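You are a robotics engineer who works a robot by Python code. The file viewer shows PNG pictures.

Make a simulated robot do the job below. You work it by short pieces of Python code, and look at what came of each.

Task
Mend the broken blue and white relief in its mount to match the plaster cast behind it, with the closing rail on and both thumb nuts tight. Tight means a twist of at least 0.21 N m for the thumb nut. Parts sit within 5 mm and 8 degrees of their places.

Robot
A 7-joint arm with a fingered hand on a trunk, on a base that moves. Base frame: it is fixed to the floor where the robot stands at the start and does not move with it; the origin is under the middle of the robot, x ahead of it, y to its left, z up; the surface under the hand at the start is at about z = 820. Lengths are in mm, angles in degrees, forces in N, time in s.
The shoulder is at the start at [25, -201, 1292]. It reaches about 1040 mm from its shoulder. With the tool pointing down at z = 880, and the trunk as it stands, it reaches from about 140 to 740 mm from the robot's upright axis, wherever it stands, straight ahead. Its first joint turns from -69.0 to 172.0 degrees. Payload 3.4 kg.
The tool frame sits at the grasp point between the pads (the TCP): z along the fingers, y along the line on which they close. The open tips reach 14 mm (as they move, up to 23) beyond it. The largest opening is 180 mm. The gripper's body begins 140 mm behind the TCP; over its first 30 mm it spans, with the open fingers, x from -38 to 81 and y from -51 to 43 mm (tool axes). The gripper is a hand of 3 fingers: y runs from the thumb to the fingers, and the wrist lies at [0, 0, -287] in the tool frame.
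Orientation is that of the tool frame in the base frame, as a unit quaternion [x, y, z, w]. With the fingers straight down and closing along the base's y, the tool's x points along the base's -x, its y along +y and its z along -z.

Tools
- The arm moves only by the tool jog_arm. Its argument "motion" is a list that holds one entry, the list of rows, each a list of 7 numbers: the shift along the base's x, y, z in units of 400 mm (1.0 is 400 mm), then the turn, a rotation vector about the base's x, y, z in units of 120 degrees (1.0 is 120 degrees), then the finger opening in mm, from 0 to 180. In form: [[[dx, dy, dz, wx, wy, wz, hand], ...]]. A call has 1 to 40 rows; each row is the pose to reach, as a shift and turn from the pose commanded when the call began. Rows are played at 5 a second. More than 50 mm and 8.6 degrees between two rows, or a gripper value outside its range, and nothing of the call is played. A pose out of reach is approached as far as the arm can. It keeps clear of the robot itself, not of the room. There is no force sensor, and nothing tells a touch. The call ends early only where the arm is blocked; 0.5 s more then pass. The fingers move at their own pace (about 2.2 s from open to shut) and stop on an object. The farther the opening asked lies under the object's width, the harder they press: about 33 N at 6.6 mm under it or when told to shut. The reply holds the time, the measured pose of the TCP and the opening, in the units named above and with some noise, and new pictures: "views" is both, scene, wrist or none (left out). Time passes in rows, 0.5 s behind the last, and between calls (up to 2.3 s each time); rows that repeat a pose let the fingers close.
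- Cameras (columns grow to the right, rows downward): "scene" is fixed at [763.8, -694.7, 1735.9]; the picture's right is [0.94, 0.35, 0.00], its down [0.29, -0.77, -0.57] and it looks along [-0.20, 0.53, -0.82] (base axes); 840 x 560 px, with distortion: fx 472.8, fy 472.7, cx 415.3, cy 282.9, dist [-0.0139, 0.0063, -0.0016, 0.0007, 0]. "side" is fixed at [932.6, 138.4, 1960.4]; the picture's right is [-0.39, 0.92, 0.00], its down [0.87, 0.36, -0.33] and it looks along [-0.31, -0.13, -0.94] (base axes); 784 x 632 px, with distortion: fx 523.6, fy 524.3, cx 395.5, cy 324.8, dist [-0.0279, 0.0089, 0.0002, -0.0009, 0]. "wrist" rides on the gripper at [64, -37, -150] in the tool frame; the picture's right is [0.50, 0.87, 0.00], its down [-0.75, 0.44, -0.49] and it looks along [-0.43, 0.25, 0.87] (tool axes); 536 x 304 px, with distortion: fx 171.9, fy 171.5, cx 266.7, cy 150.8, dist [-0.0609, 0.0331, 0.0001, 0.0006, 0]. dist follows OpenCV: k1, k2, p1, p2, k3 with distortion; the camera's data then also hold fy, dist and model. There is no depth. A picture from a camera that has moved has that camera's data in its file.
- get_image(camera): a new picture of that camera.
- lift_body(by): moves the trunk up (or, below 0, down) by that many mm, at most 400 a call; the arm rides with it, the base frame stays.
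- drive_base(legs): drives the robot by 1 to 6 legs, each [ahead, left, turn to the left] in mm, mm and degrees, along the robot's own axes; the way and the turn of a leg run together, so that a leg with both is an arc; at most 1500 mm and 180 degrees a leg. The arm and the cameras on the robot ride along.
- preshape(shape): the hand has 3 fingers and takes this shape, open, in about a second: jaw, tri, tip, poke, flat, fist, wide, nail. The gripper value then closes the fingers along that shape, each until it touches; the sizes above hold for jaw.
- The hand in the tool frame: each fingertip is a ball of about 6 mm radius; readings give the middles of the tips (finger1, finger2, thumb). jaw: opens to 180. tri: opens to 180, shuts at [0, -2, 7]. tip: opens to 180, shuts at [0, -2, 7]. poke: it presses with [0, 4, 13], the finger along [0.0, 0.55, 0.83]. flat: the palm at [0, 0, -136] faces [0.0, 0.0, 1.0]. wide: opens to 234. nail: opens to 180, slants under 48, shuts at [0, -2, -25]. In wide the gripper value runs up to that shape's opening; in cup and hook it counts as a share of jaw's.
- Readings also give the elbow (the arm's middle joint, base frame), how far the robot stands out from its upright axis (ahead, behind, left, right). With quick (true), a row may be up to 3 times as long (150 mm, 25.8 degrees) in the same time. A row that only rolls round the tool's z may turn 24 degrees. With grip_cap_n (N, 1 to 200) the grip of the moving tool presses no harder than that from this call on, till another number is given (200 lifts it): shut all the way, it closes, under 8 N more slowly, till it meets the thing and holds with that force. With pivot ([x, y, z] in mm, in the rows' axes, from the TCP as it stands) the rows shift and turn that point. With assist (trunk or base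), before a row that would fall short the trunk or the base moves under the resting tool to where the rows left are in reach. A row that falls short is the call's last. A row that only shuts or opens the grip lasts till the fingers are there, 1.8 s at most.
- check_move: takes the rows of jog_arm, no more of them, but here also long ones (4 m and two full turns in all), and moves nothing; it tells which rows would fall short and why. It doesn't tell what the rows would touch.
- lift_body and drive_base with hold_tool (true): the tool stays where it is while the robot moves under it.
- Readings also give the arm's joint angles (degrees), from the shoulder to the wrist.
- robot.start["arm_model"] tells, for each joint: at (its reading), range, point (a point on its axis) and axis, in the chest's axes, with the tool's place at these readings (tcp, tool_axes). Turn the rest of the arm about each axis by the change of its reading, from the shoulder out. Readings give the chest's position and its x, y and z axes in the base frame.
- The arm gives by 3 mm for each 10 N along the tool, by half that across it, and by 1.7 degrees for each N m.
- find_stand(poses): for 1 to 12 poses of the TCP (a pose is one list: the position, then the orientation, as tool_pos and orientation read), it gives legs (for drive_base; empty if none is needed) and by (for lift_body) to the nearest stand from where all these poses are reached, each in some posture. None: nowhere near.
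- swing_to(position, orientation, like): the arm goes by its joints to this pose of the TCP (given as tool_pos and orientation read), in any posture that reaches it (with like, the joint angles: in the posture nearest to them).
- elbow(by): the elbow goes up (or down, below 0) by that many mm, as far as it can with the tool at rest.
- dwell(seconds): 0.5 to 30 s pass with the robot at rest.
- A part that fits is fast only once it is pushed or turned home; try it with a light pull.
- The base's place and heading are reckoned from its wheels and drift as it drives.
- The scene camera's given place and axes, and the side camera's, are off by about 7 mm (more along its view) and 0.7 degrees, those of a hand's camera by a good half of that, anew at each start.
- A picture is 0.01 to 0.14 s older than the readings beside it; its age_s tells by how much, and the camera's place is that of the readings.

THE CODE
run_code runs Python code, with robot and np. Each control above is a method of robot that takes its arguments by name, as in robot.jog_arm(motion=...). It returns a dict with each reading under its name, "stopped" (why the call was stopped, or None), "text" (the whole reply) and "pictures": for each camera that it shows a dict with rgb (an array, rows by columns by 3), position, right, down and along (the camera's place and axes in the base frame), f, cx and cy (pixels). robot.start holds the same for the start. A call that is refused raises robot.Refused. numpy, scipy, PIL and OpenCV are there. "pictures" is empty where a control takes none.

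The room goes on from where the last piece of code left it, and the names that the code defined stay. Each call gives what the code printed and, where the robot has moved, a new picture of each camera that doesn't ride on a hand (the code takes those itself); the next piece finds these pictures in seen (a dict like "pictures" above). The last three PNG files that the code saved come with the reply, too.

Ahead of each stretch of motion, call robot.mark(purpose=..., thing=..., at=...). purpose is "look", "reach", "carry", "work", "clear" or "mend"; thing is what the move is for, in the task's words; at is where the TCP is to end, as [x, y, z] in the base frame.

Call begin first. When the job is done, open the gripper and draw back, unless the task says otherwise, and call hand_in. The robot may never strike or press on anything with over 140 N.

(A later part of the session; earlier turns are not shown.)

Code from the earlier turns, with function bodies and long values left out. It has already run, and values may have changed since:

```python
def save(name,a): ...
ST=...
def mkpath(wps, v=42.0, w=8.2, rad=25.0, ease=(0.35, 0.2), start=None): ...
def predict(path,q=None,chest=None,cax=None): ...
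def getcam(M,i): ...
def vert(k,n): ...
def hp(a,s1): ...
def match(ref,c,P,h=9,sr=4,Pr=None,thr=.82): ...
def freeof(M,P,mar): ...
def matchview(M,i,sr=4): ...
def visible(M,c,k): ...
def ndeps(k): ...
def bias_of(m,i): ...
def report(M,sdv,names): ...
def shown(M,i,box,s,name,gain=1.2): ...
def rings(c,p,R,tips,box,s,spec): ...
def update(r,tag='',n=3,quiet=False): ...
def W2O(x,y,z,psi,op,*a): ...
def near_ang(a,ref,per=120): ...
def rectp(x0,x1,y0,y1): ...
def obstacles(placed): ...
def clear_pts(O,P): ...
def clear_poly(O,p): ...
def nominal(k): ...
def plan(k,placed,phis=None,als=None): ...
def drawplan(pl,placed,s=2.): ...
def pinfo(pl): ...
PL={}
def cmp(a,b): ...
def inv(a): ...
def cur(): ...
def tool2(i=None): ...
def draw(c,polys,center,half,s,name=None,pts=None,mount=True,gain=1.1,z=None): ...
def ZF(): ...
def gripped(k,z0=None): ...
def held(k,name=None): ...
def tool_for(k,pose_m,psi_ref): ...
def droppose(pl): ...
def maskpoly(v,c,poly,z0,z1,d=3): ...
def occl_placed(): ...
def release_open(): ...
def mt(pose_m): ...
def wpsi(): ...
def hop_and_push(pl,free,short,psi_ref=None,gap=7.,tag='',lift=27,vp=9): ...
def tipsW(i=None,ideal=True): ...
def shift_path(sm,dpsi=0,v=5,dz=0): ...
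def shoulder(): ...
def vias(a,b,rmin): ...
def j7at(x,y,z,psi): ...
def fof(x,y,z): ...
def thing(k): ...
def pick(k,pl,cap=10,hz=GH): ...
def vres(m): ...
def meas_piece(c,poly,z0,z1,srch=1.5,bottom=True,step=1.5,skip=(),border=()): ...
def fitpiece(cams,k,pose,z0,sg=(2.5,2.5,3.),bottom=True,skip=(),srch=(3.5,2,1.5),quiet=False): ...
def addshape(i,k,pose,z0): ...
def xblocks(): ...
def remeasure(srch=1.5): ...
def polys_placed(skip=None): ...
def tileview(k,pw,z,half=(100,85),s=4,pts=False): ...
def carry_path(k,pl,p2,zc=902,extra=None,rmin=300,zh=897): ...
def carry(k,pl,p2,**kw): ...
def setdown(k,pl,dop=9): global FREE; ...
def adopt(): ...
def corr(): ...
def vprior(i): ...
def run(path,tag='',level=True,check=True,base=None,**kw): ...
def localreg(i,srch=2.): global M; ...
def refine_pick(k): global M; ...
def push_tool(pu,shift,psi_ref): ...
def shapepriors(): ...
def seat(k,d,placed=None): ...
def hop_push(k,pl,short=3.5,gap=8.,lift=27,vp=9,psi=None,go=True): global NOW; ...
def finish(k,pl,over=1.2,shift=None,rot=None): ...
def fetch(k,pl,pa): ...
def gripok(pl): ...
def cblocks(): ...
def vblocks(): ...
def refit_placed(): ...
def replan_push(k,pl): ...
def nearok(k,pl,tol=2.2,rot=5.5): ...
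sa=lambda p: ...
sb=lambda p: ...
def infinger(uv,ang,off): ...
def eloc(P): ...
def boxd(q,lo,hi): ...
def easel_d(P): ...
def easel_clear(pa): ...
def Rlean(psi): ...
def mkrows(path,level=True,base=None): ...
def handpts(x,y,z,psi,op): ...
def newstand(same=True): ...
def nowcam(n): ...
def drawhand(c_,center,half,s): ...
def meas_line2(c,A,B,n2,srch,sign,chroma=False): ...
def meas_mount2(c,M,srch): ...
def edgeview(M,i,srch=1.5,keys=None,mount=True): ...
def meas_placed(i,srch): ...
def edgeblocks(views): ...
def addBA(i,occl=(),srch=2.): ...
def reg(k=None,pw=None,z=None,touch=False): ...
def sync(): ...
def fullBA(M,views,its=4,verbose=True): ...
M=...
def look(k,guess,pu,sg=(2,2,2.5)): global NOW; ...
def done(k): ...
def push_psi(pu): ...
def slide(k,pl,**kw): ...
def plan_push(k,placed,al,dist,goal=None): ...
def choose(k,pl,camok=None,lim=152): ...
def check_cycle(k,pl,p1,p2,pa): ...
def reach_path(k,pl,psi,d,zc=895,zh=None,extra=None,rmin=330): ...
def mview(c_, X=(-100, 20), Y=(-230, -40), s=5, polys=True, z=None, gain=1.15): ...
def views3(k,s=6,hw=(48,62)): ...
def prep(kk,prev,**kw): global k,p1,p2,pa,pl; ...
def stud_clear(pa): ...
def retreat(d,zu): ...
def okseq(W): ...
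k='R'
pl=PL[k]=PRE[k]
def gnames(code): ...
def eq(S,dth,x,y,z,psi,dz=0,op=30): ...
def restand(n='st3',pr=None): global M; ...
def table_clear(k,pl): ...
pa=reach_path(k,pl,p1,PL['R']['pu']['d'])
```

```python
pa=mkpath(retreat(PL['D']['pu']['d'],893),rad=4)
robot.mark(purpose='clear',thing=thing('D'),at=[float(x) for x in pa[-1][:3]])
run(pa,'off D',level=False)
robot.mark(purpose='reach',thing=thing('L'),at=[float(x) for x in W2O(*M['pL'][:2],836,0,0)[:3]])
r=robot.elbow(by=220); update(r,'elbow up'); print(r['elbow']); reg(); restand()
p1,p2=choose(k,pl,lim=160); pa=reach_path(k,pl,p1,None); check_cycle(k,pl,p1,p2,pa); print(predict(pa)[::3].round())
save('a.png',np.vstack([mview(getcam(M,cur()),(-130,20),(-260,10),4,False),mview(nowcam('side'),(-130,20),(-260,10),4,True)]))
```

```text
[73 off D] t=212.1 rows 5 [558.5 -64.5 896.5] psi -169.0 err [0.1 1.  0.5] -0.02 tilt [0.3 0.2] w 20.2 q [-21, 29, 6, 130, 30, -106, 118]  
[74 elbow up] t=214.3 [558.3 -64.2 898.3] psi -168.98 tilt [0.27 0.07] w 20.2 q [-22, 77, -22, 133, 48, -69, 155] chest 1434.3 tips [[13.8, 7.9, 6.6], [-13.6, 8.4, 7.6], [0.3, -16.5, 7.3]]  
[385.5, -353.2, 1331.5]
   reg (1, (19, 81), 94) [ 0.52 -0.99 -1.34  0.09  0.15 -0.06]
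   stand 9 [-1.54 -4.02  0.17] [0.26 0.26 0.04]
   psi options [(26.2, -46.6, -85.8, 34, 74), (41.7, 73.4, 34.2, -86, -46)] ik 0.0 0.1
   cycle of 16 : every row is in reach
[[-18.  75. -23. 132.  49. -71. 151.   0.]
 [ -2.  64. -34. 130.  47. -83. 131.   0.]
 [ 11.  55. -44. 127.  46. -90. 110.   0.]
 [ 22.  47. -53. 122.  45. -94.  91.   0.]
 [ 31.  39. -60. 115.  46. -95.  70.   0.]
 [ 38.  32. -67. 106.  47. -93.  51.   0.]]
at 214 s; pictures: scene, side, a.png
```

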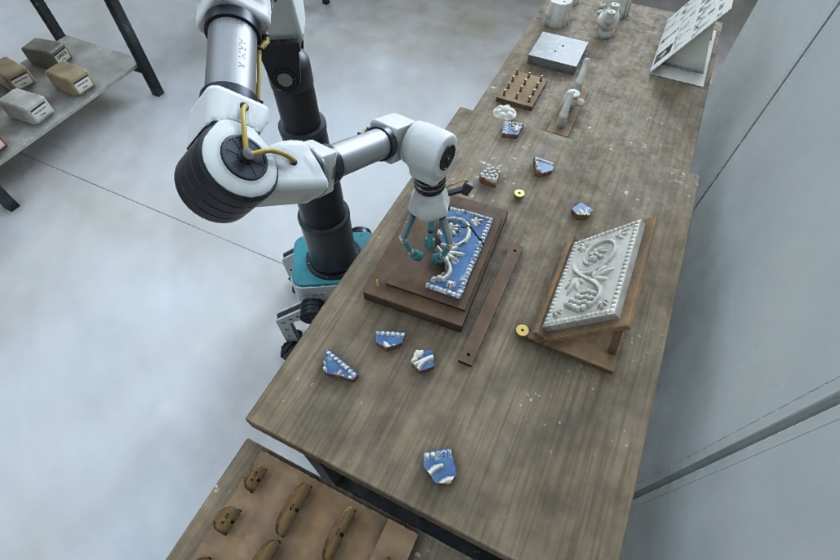

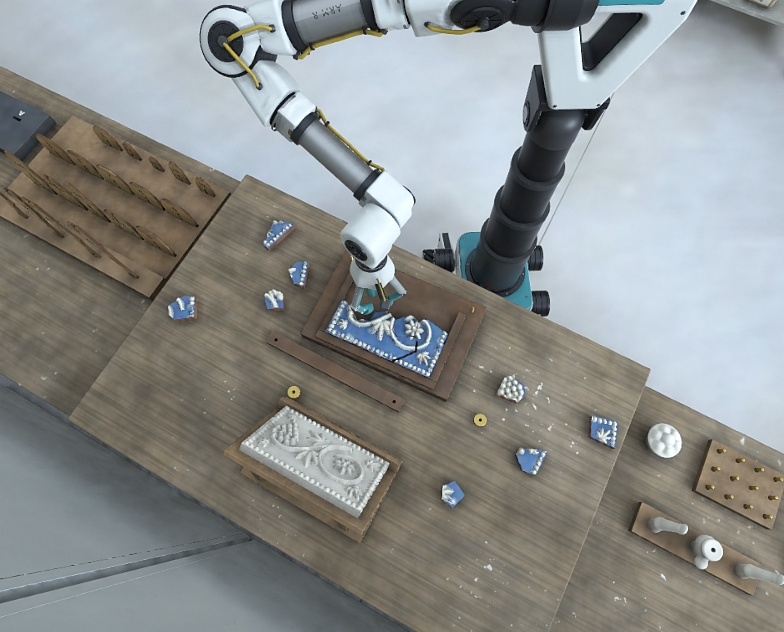

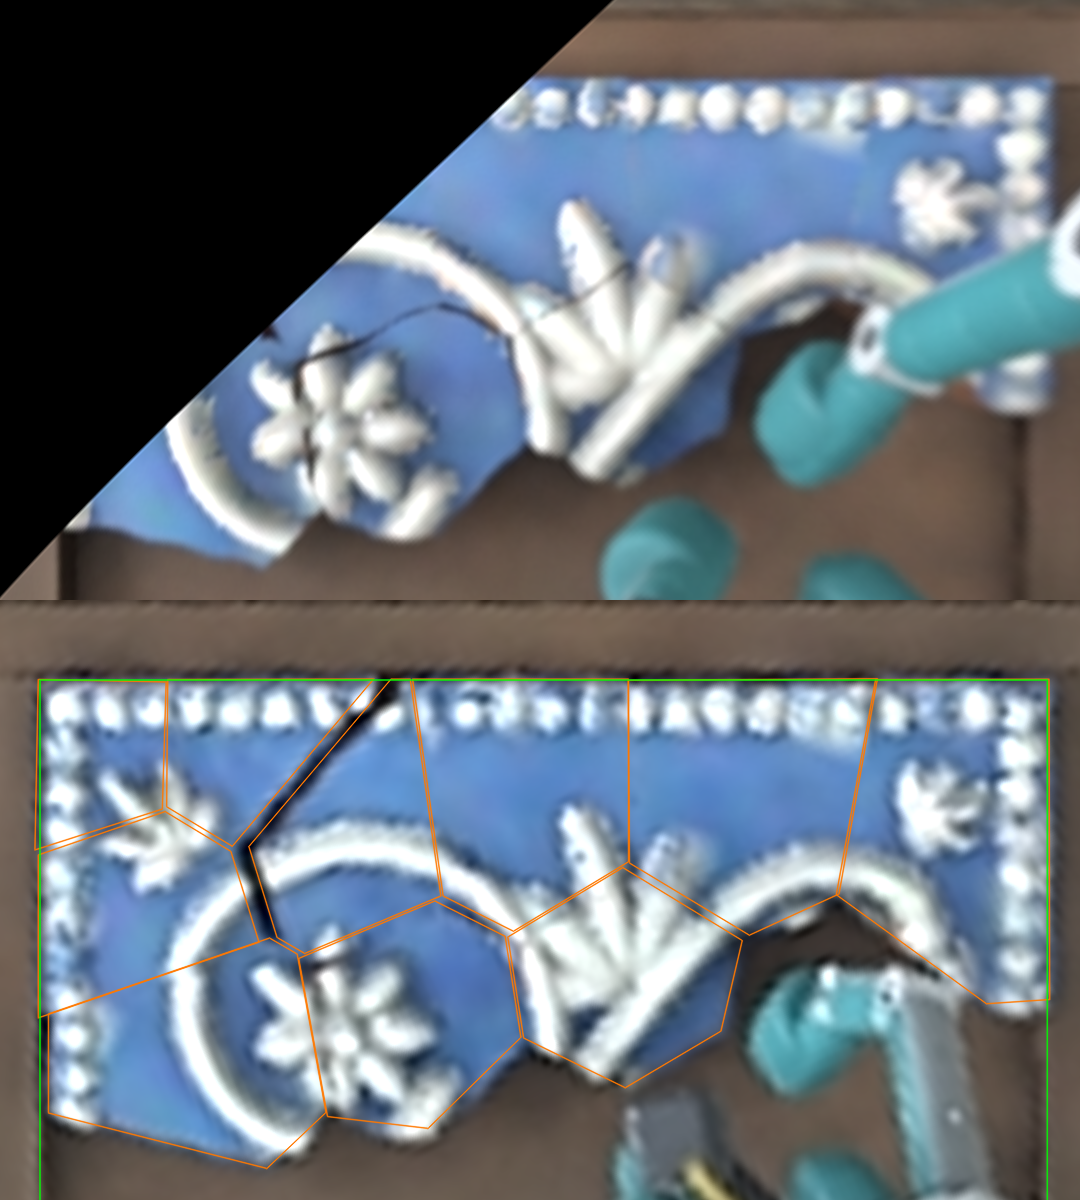

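```python
t1=fetch(k,pl,pa); restand(); print(gripok(pl)); save('a.png',t1)
if gripok(pl):
    print(stud_clear(carry_path(k,pl,p2)[0]))
    t2=carry(k,pl,p2); t3=setdown(k,pl); restand(); save('b.png',np.hstack([t2,t3])); print(ST['r']['elbow'])
```

```text
[75 over L] t=218.3 rows 18 [612.5 288.2 877.7] psi -46.7 err [ 0.3  1.3 -0.8] 0.1 tilt [0.1 0. ] w 67.4 q [39, 30, -68, 104, 47, -92, 46]  
   pick view (17, (156, 56), 0) v [ 0.83  0.15 -0.35 -0.04  0.16 -0.04] shard moved [-0.08 -0.34 -0.6 ] sd [0.14 0.09 0.51]
[76 L gripped] t=220.8 rows 8 [611.2 285.  836.7] psi -47.1 err [-1.  -1.5  0.2] 0.26 tilt [-0.1  0.1] w 51.1 q [38, 29, -70, 99, 45, -87, 45]  
   fit L n [[0, 31, 0, 0, 0, 3]] d [ 0.49 -0.15  1.59] sd [0.22 0.37 0.96]
   r pred 33.4, tips [30.9 32.  29.4] dz 16.6
   stand 10 [-1.46 -3.98  0.16] [0.25 0.25 0.04]
True
60.562758572423526
[77 L over mount] t=224.2 rows 14 [533.9 -83.5 897.5] psi -87.3 err [-0.9 -0.2  0.5] -0.02 tilt [0.1 0. ] w 51.4 q [2, 89, -56, 135, 45, -56, 82]  
   reg (1, (37, 45), 13) [ 1.02  0.4  -0.24 -0.12  0.09 -0.01]
   fit L n [[0, 12, 0, 0, 0, 2]] d [ 0.09 -0.55  0.1 ] sd [0.48 0.41 1.24]
[78 L set down] t=226.7 rows 7 [533.7 -83.3 865.6] psi -87.3 err [-1.  -0.5  1. ] 0.08 tilt [-0.1 -0.1] w 61.0 q [1, 85, -56, 131, 42, -56, 81]  
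   reg (1, (29, 53), 25) [ 0.83  0.05 -0.59 -0.09  0.1  -0.01]
   fit L n [[6, 12, 0, 0, 0, 0]] d [-0.35 -1.08 -0.02] sd [0.39 0.17 1.19]
   free-drop [-0.7 -1.3  0.1]
   stand 12 [-1.39 -3.99  0.16] [0.23 0.23 0.04]
[413.7, -349.0, 1373.3]
at 227 s; pictures: scene, side, a.png, b.png
```

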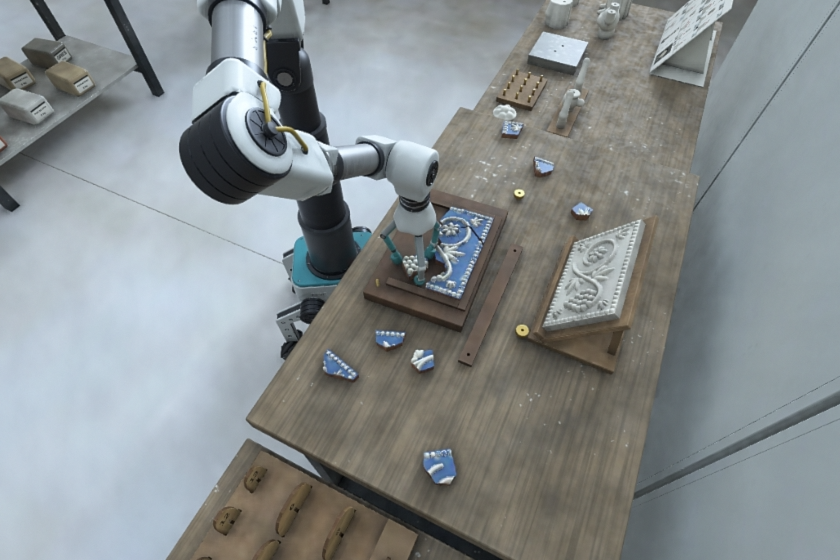

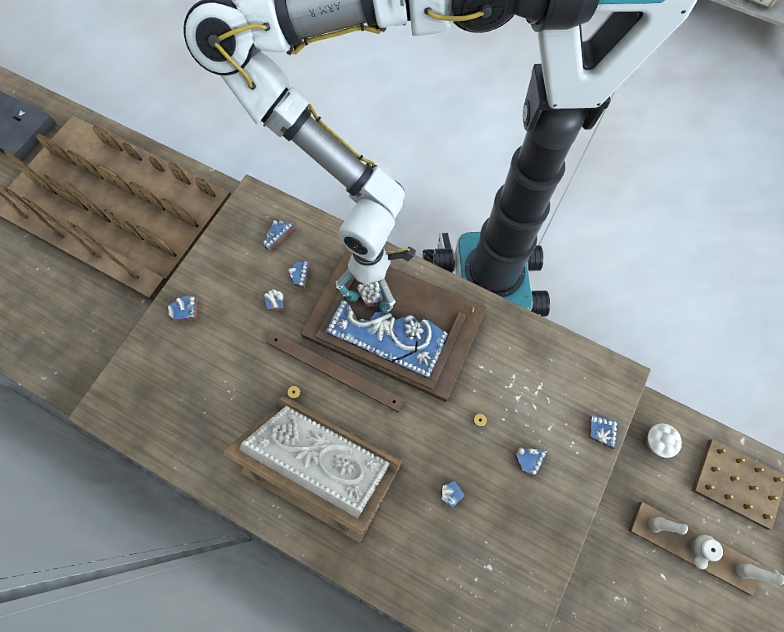

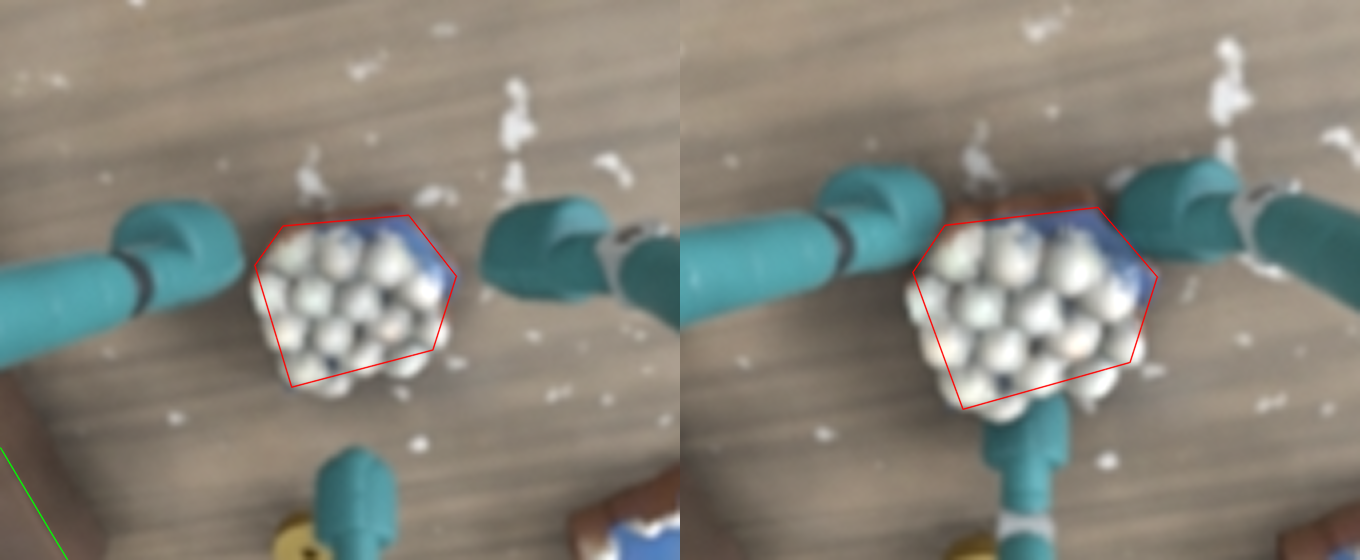

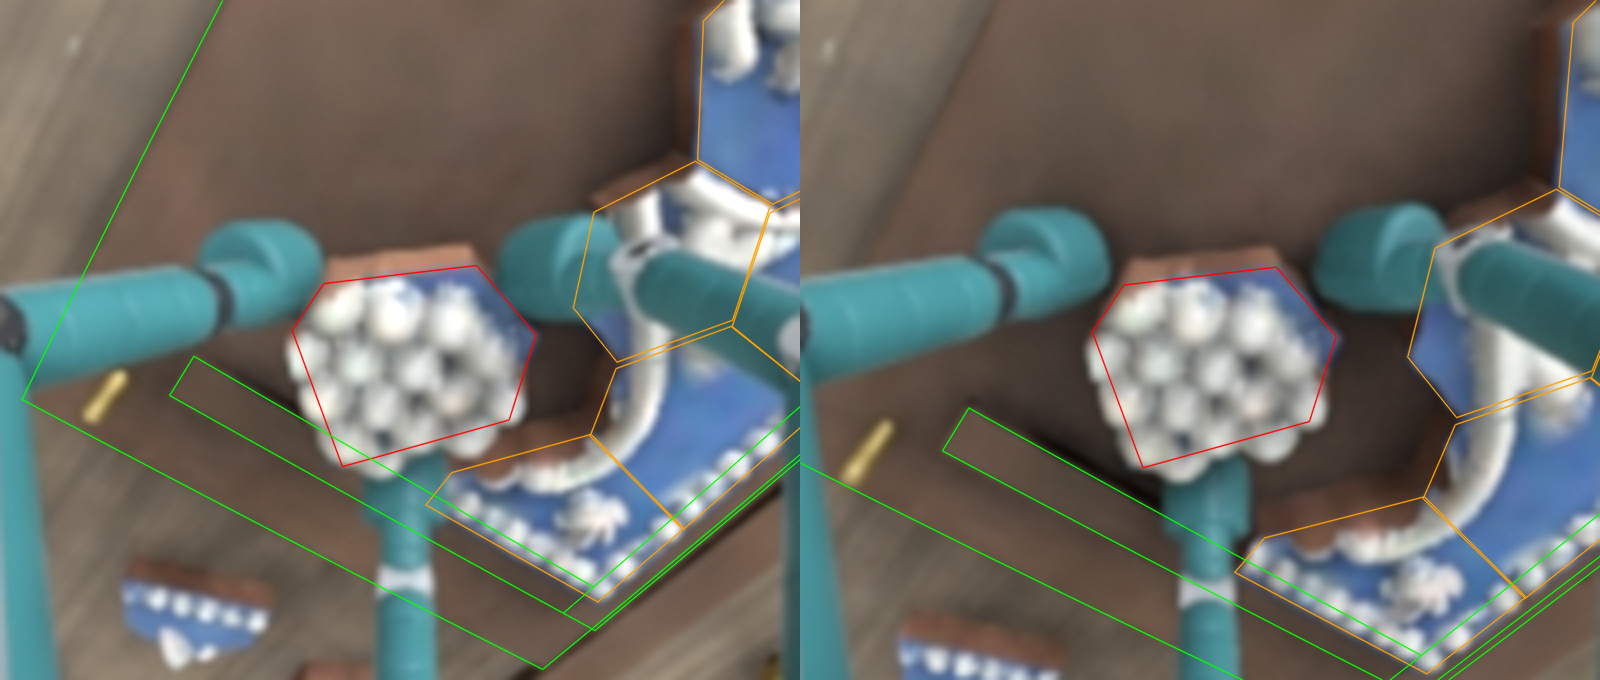

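```python
replan_push(k,pl); print(seat(k,pl['pu']['d'])-nominal(k),wpsi(),push_psi(pl['pu']),ST['q'][6])
t1=hop_push(k,pl,psi=-95,short=2.0,lift=32); restand(); print(ST['nowsd'],ST['r']['elbow']); save('a.png',views3(k))
```

```text
L al -1 dist 42 grip phi 66 r 33.4 ang 18 cv 7.2 push r 18.6 phi 175 [ 51. -47.] [-14.  14.] cl 7.8
[ 0.18132233 -2.41090168  0.        ] -87.11873425898379 -97.01829159740169 81.4
[79 L slid] t=229.9 rows 14 [539.6 -85.7 868.8] psi -97.2 err [0.1 0.4 0.8] -0.0 tilt [ 0.2 -0.1] w 25.9 q [1, 85, -56, 131, 43, -56, 91]  
   reg (1, (28, 57), 22) [-0.59  0.52 -0.97 -0.08  0.27  0.09]
   fit L n [[0, 0, 0, 0, 0, 0]] d [0. 0. 0.] sd [2.  2.  2.5]
   to seat [ 2. -0.  0.] vs nominal [-1.8 -2.4  0. ] tips [6.5 7.6]
   stand 13 [-1.44 -3.91  0.16] [0.21 0.22 0.03]
[1.999996   1.999996   2.49999219] [410.7, -347.7, 1380.5]
at 230 s; pictures: scene, side, a.png
```

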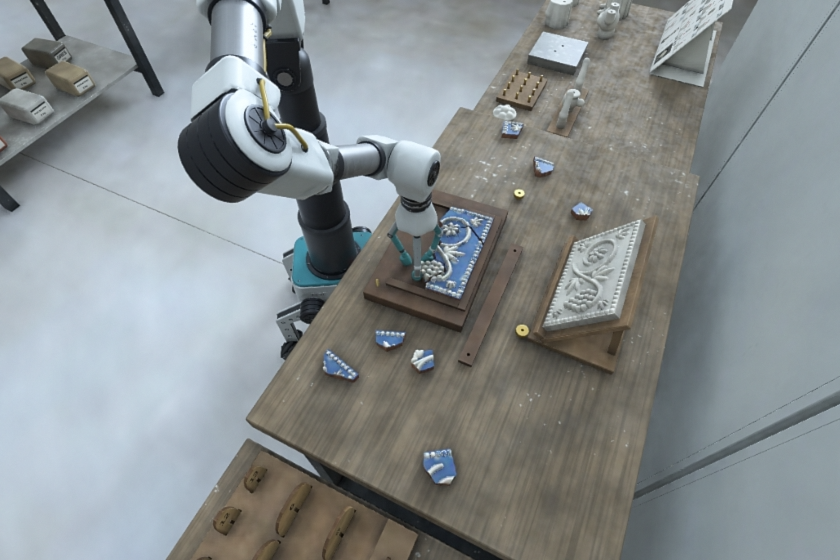

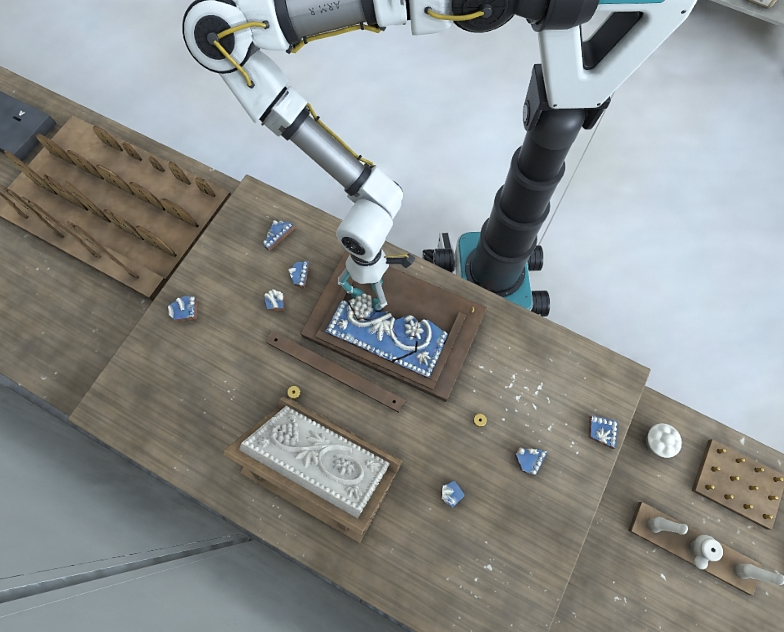

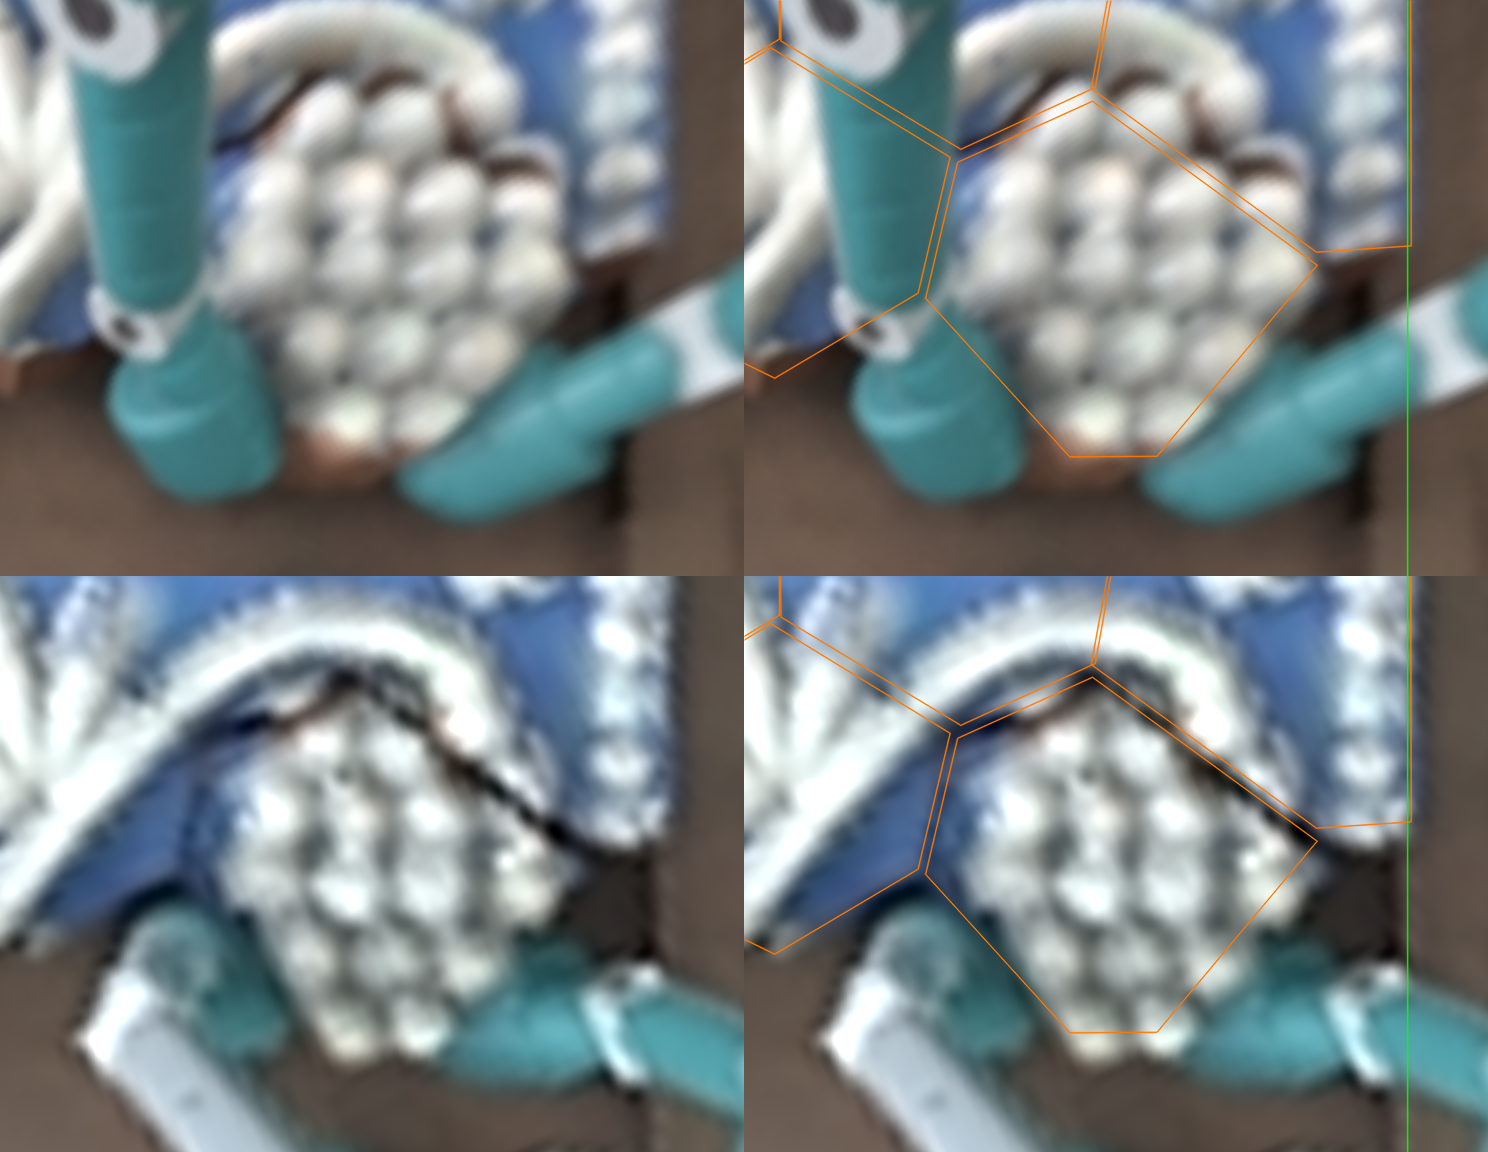

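```python
im=finish(k,pl,shift=(3.8,-0.3),rot=0); print(ST['nowsd']); save('a.png',views3(k))
NOW=nominal(k)+np.array([0.,-2.4,0.]); done(k)
prep('N','L'); print(stud_clear(pa),table_clear(k,pl)); print(predict(pa)[::3].round())
```

```text
[80 L home] t=231.0 rows 2 [542.8 -86.  868.1] psi -97.2 err [-0.1 -0.3  0.3] -0.1 tilt [0.2 0. ] w 24.0 q [1, 85, -56, 130, 44, -56, 90]  
   reg (2, (29, 55), 25) [-0.17  0.65 -0.41 -0.18  0.26  0.08]
   fit L n [[0, 0, 0, 0, 0, 0]] d [0. 0. 0.] sd [1.  1.  1.2]
   to seat [0. 0. 0.] vs nominal [ 0.2 -2.4  0. ] tips [4.5 6.6]
[0.9999995  0.9999995  1.19999914]
N al 14 dist 45 grip phi 86 r 34.7 ang 26 cv 8.0 push r 13.9 phi 180 [-14. -14.] [-15.  15.] cl 7.1
cone (np.float64(0.0), np.float64(75.76783799091376), ['C', 'left'])
   psi options [(26.2, -54.3, -66.3, 44, 70), (32.9, 65.7, 53.7, -76, -50)] ik 0.1 0.0
   cycle of 17 : every row is in reach
19 easel 99 push psi 148.24528839957938 angs [ -5.  26. -20.]
39.399000411681776 80.582232721836
[[  1.  85. -56. 129.  44. -55.  89.   0.]
 [  5.  82. -54. 134.  47. -64.  88.   0.]
 [ 17.  60. -55. 130.  46. -85.  81.   0.]
 [ 29.  41. -61. 119.  45. -95.  75.   0.]
 [ 39.  25. -66. 103.  46. -97.  68.   0.]
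 [ 48.   8. -71.  79.  47. -91.  56.   0.]
 [ 52.  -2. -73.  62.  49. -86.  49.   0.]]
at 231 s; pictures: scene, side, a.png, b.png
```

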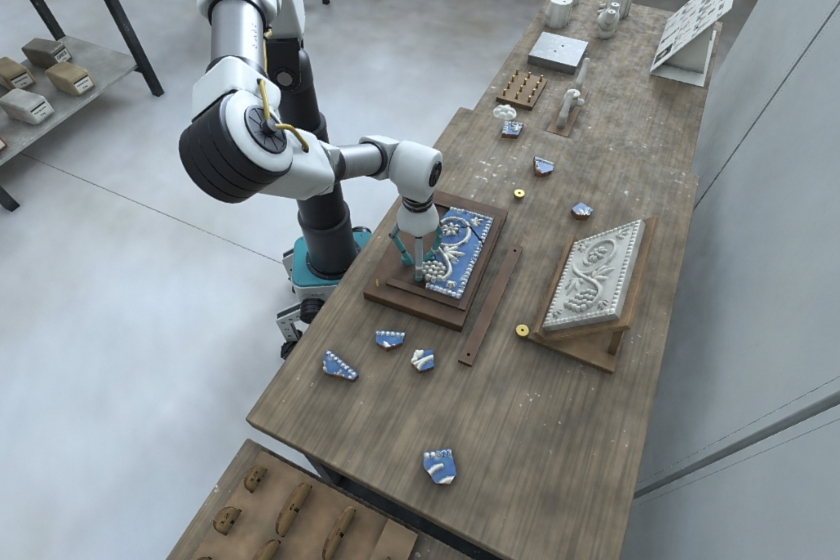

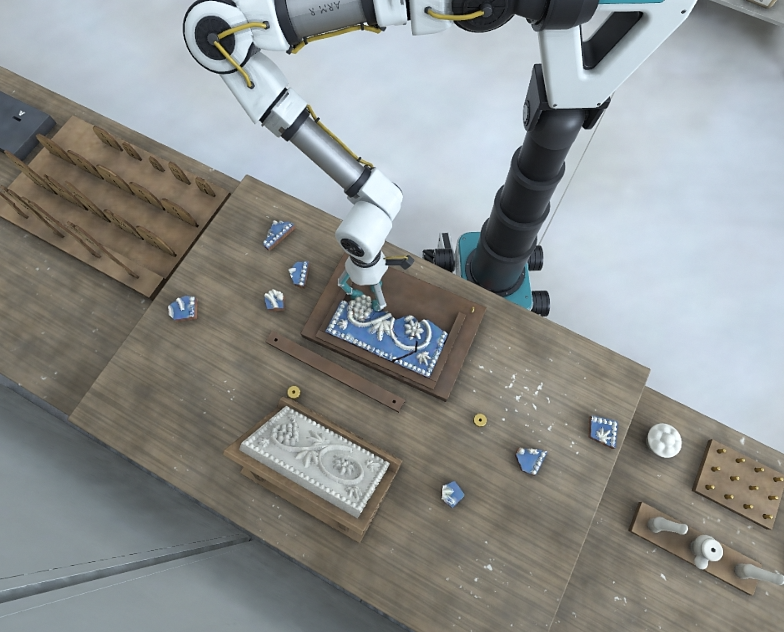

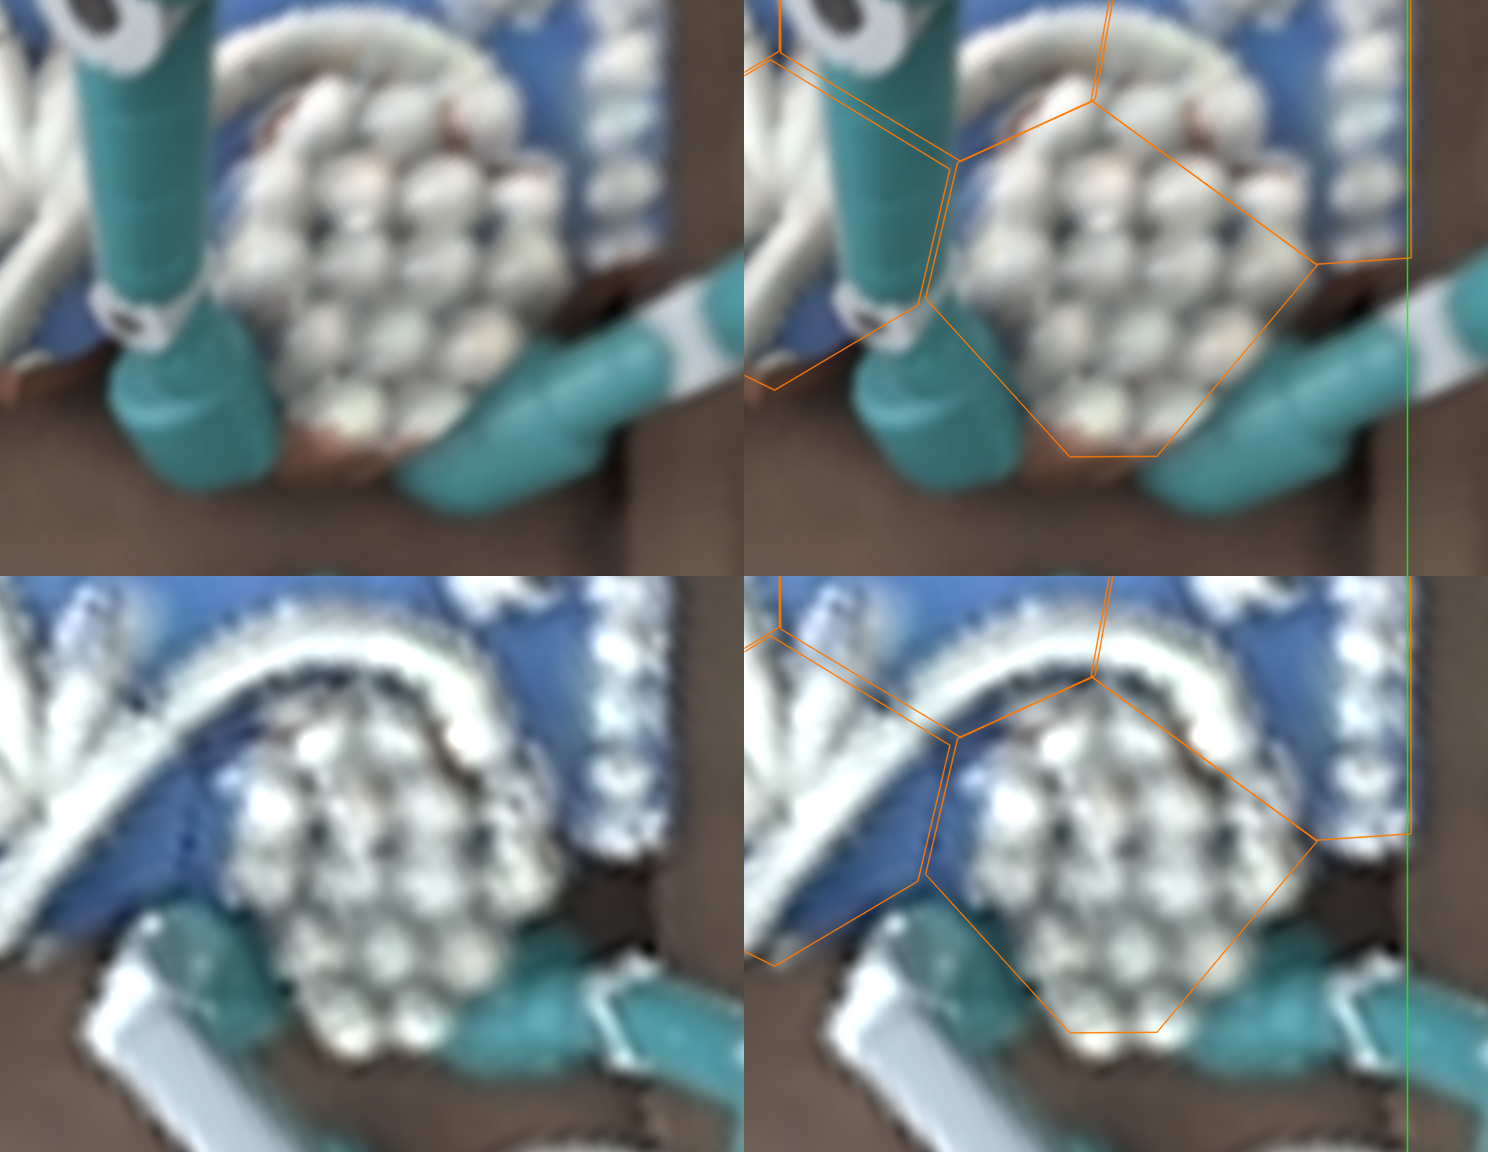

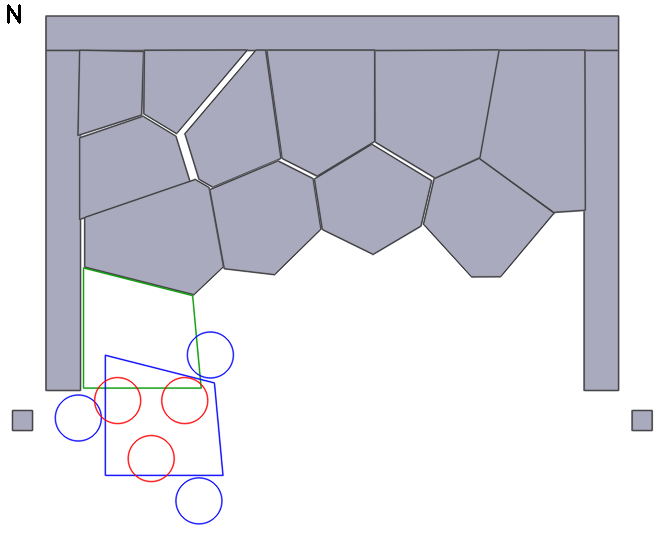

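```python
t1=fetch(k,pl,pa); restand(); print(gripok(pl)); save('a.png',t1)
cpa,_=carry_path(k,pl,p2,zc=906,zh=900); print(stud_clear(cpa),cpa.round())
```

```text
[81 over N] t=235.6 rows 19 [624.7 499.7 878.9] psi -54.7 err [1.7 0.8 0.5] -0.27 tilt [0.3 0.4] w 69.7 q [52, 0, -74, 65, 49, -87, 51]  
   pick view (25, (63, 10), 0) v [-0.52 -0.7   0.86 -0.01  0.07 -0.03] shard moved [-0.04 -0.01 -0.34] sd [0.04 0.04 0.11]
[82 N gripped] t=238.3 rows 8 [622.3 498.3 835.3] psi -54.7 err [-0.7 -0.6 -1.1] 0.07 tilt [0.  0.4] w 54.4 q [51, -3, -76, 58, 49, -80, 48]  
   fit N n [[34, 20, 6, 28]] d [ 0.82 -1.08  0.6 ] sd [0.14 0.1  0.32]
   r pred 34.7, tips [31.4 32.7 30.8] dz 16.0
   stand 15 [-1.47 -3.89  0.17] [0.2  0.2  0.03]
True
11.052649469976684 [[623. 499. 843. -55.  39.]
 [623. 499. 858. -55.  39.]
 [622. 497. 880. -55.  39.]
 [614. 472. 898. -56.  39.]
 [601. 434. 903. -57.  39.]
 [588. 396. 908. -58.  39.]
 [575. 358. 908. -59.  39.]
 [562. 320. 907. -60.  39.]
 [549. 282. 906. -61.  39.]
 [537. 244. 905. -62.  39.]
 [524. 206. 904. -63.  39.]
 [511. 168. 903. -64.  39.]
 [498. 130. 902. -65.  39.]
 [489. 101. 901. -66.  39.]
 [482.  83. 900. -67.  39.]
 [480.  76. 900. -67.  39.]]
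at 238 s; pictures: scene, side, a.png
```

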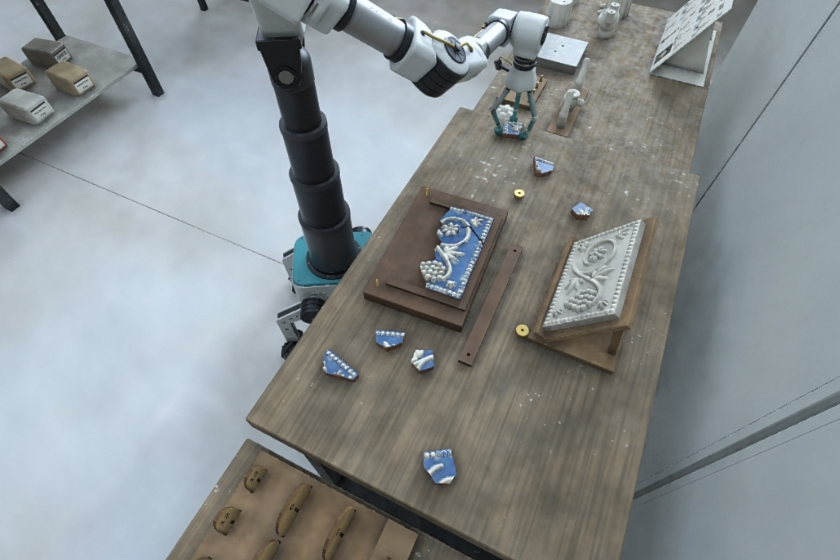

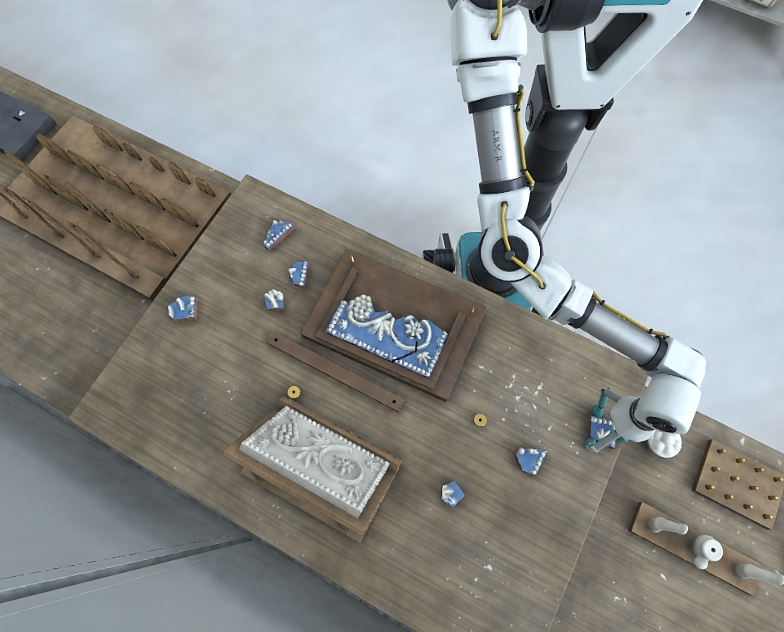

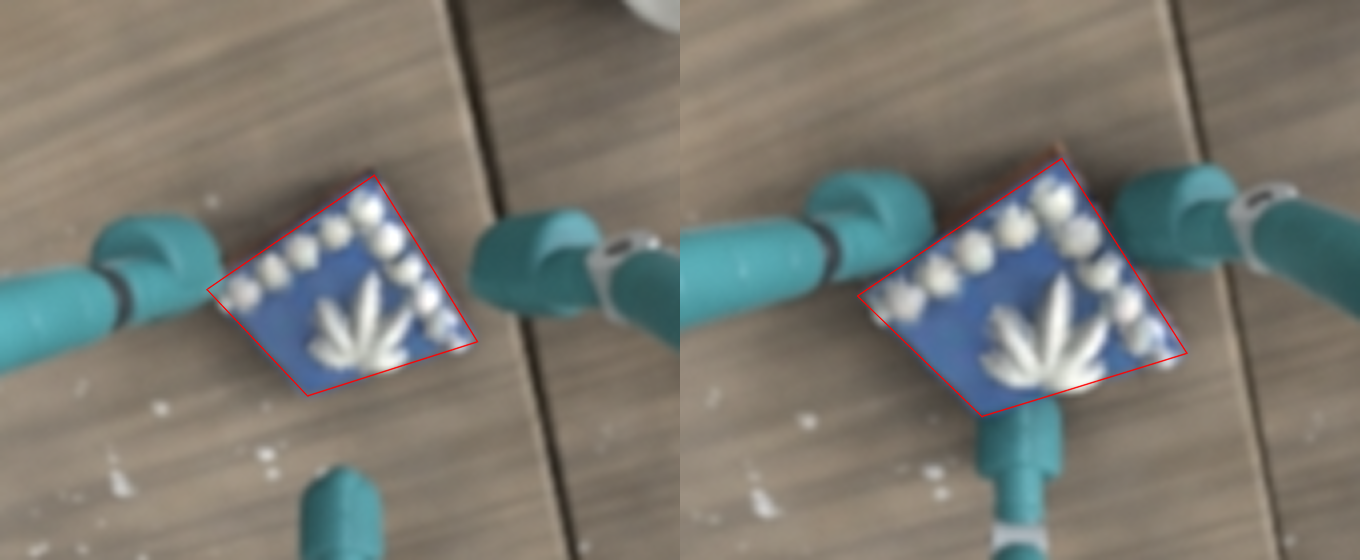

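```python
t2=carry(k,pl,p2,zc=906,zh=900); restand(); save('b.png',t2); print(tool2(),tool_for(k,droppose(pl),wpsi()))
```

```text
[83 N over mount] t=242.1 rows 16 [480.7  74.5 900.1] psi -66.9 err [ 0.8 -1.3  0.1] 0.05 tilt [-0.3 -0.3] w 53.8 q [17, 63, -67, 140, 38, -85, 74]  
   reg (17, (0, 22), 25) [-0.3   0.49 -0.78 -0.05 -0.08 -0.08]
   fit N n [[37, 20, 7, 27]] d [ 0.25 -0.89 -1.02] sd [0.13 0.1  0.3 ]
   stand 16 [-1.48 -3.88  0.16] [0.19 0.2  0.03]
(array([478.7505808 ,  70.80141616, -66.80544075]), np.float64(899.3027044910754)) [477.94654014  72.47044452 -65.76261984]
at 242 s; pictures: scene, side, b.png
```

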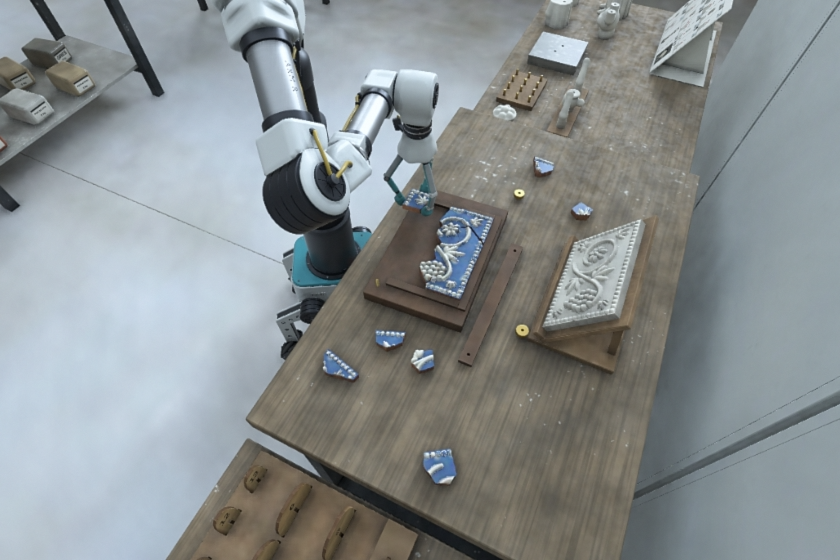

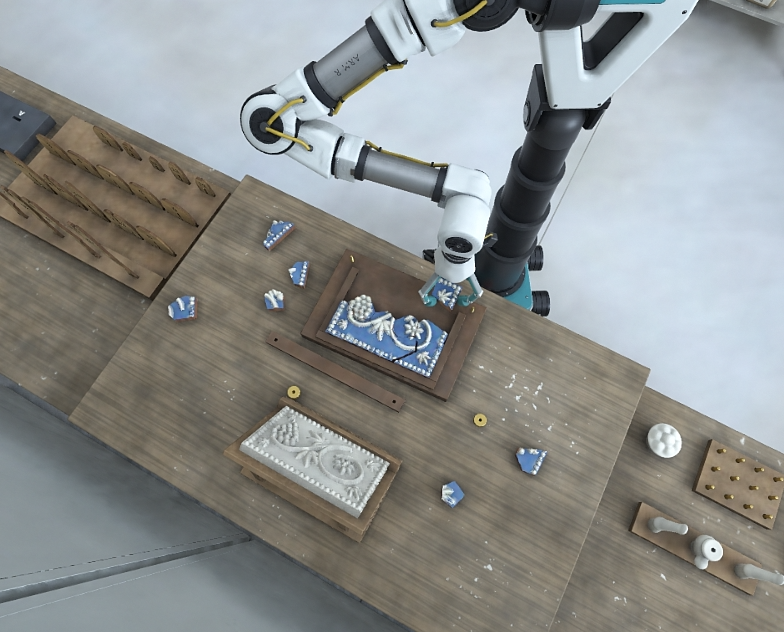

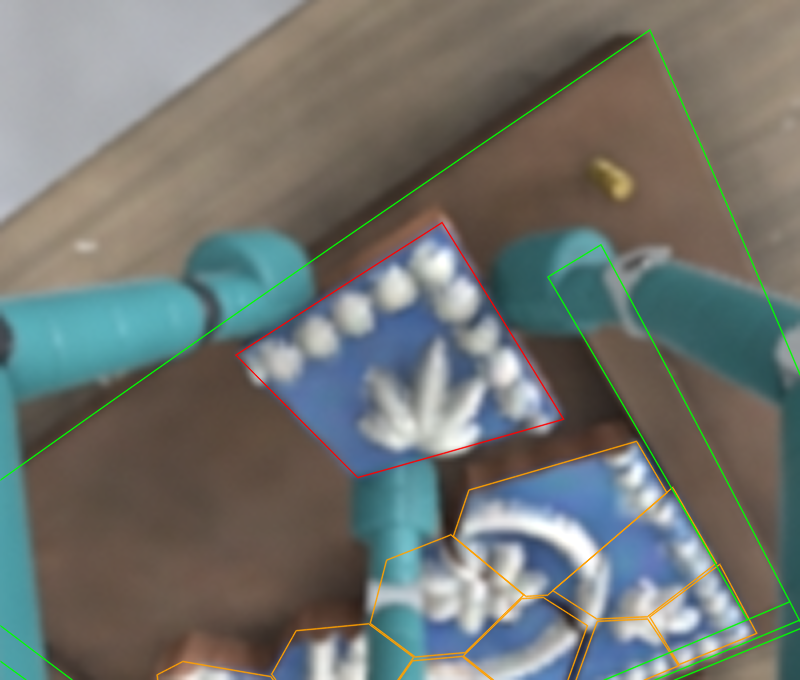

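```python
t3=setdown(k,pl,dop=8); restand(); save('b.png',t3)
print(seat(k,pl['pu']['d'])-nominal(k)); replan_push(k,pl); print(seat(k,pl['pu']['d'])-nominal(k),wpsi(),push_psi(pl['pu']),ST['q'][6])
pa=hop_push(k,pl,psi=-92,go=False,lift=28); print(robot.check_move(motion=[mkrows(pa)])['text']); print(predict(pa)[::2].round()); print(stud_clear(pa))
```

```text
[84 N set down] t=244.3 rows 7 [478.9  76.4 863.4] psi -65.9 err [-0.7 -0.2 -0.6] -0.01 tilt [0.3 0.1] w 60.0 q [15, 61, -69, 135, 33, -81, 73]  
   reg (10, (0, 37), 29) [-0.14  0.44 -0.61  0.03 -0.15 -0.25]
   fit N n [[42, 20, 7, 36]] d [-1.61  0.32  0.49] sd [0.12 0.09 0.29]
   free-drop [-1.9  0.2  0.5]
   stand 17 [-1.51 -3.86  0.15] [0.19 0.19 0.03]
[1.08960663 1.82230937 0.        ]
N al 15 dist 48 grip phi 86 r 34.7 ang 26 cv 8.0 push r 13.9 phi 180 [-15. -15.] [-15.  15.] cl 7.6
[1.08960663 1.82230937 0.        ] -66.02675314921373 -91.75471160042059 72.8
every row is in reach
fingertips at the last pose, as now bent (base frame): [[497.0, 109.0, 863.0], [498.0, 49.0, 863.0], [446.0, 80.0, 862.0]]
[[ 15.  62. -68. 135.  35. -81.  72.   0.]
 [ 16.  63. -67. 139.  37. -83.  73.   0.]
 [ 11.  63. -66. 142.  32. -84.  90.   0.]
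 [  7.  62. -66. 142.  28. -84. 101.   0.]
 [  7.  61. -66. 139.  28. -83. 100.   0.]
 [  9.  61. -65. 138.  31. -83.  99.   0.]
 [ 11.  60. -64. 136.  33. -83.  97.   0.]
 [ 12.  60. -64. 135.  34. -83.  96.   0.]]
9.11355233973374
at 244 s; pictures: scene, side, b.png
```

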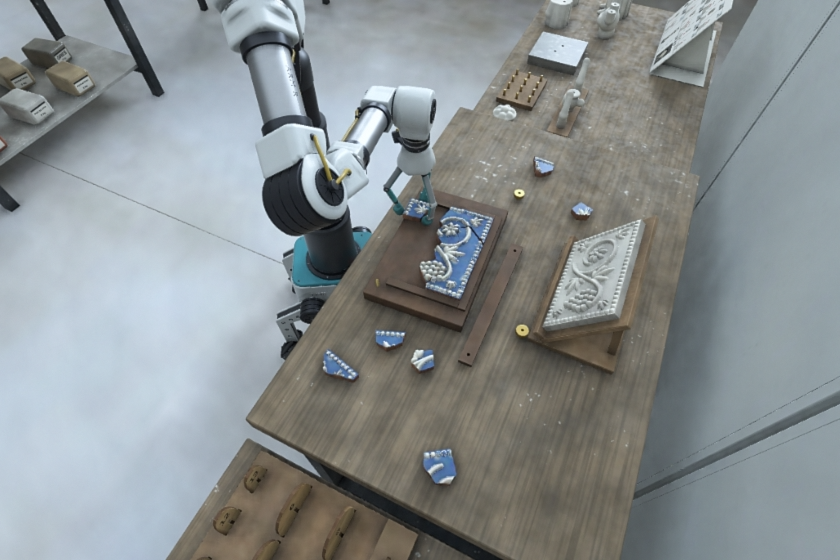

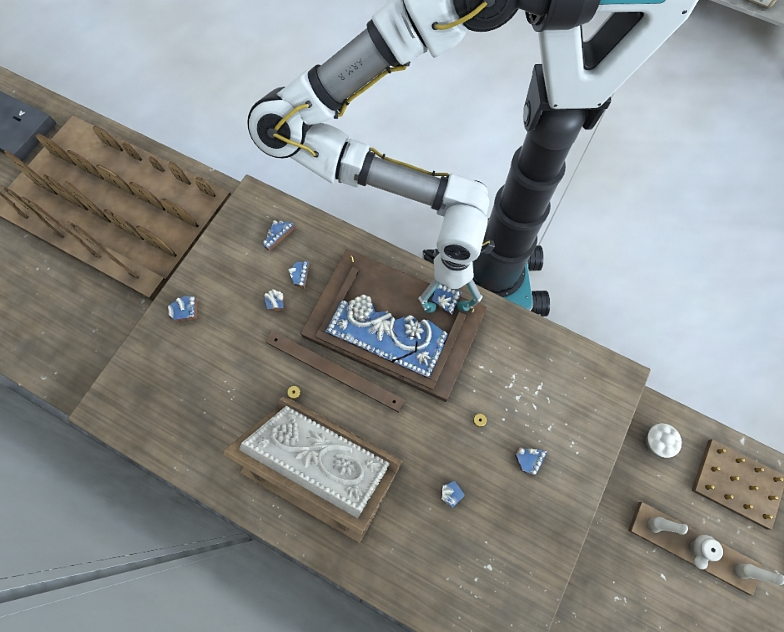

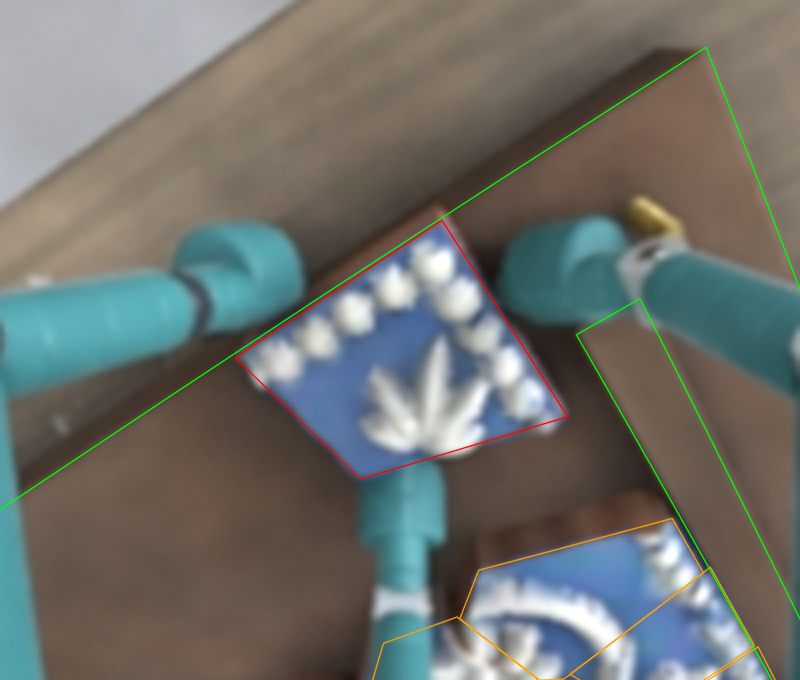

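```python
t1=hop_push(k,pl,psi=-92,short=1.5,lift=28); restand(); print(ST['nowsd'],ST['r']['elbow']); save('a.png',views3(k))
```

```text
[85 N slid] t=248.1 rows 16 [483.6  80.  870.1] psi -91.5 err [ 0.5 -1.1  2.1] 0.45 tilt [-0.2  0.2] w 15.3 q [12, 60, -64, 135, 35, -84, 96]  
   reg (9, (0, 39), 3) [-0.06  1.41 -1.17 -0.11 -0.01  0.01]
   fit N n [[2, 17, 0, 0]] d [ 0.69 -2.99 -1.46] sd [0.73 0.17 1.  ]
   to seat [0.7 3.4 1.5] vs nominal [ 0.4 -1.5 -1.5] tips [ 9.6 10.1]
   stand 18 [-1.5  -3.8   0.15] [0.18 0.18 0.03]
[0.73172929 0.16547415 1.00068106] [426.0, -271.1, 1220.9]
at 248 s; pictures: scene, side, a.png
```

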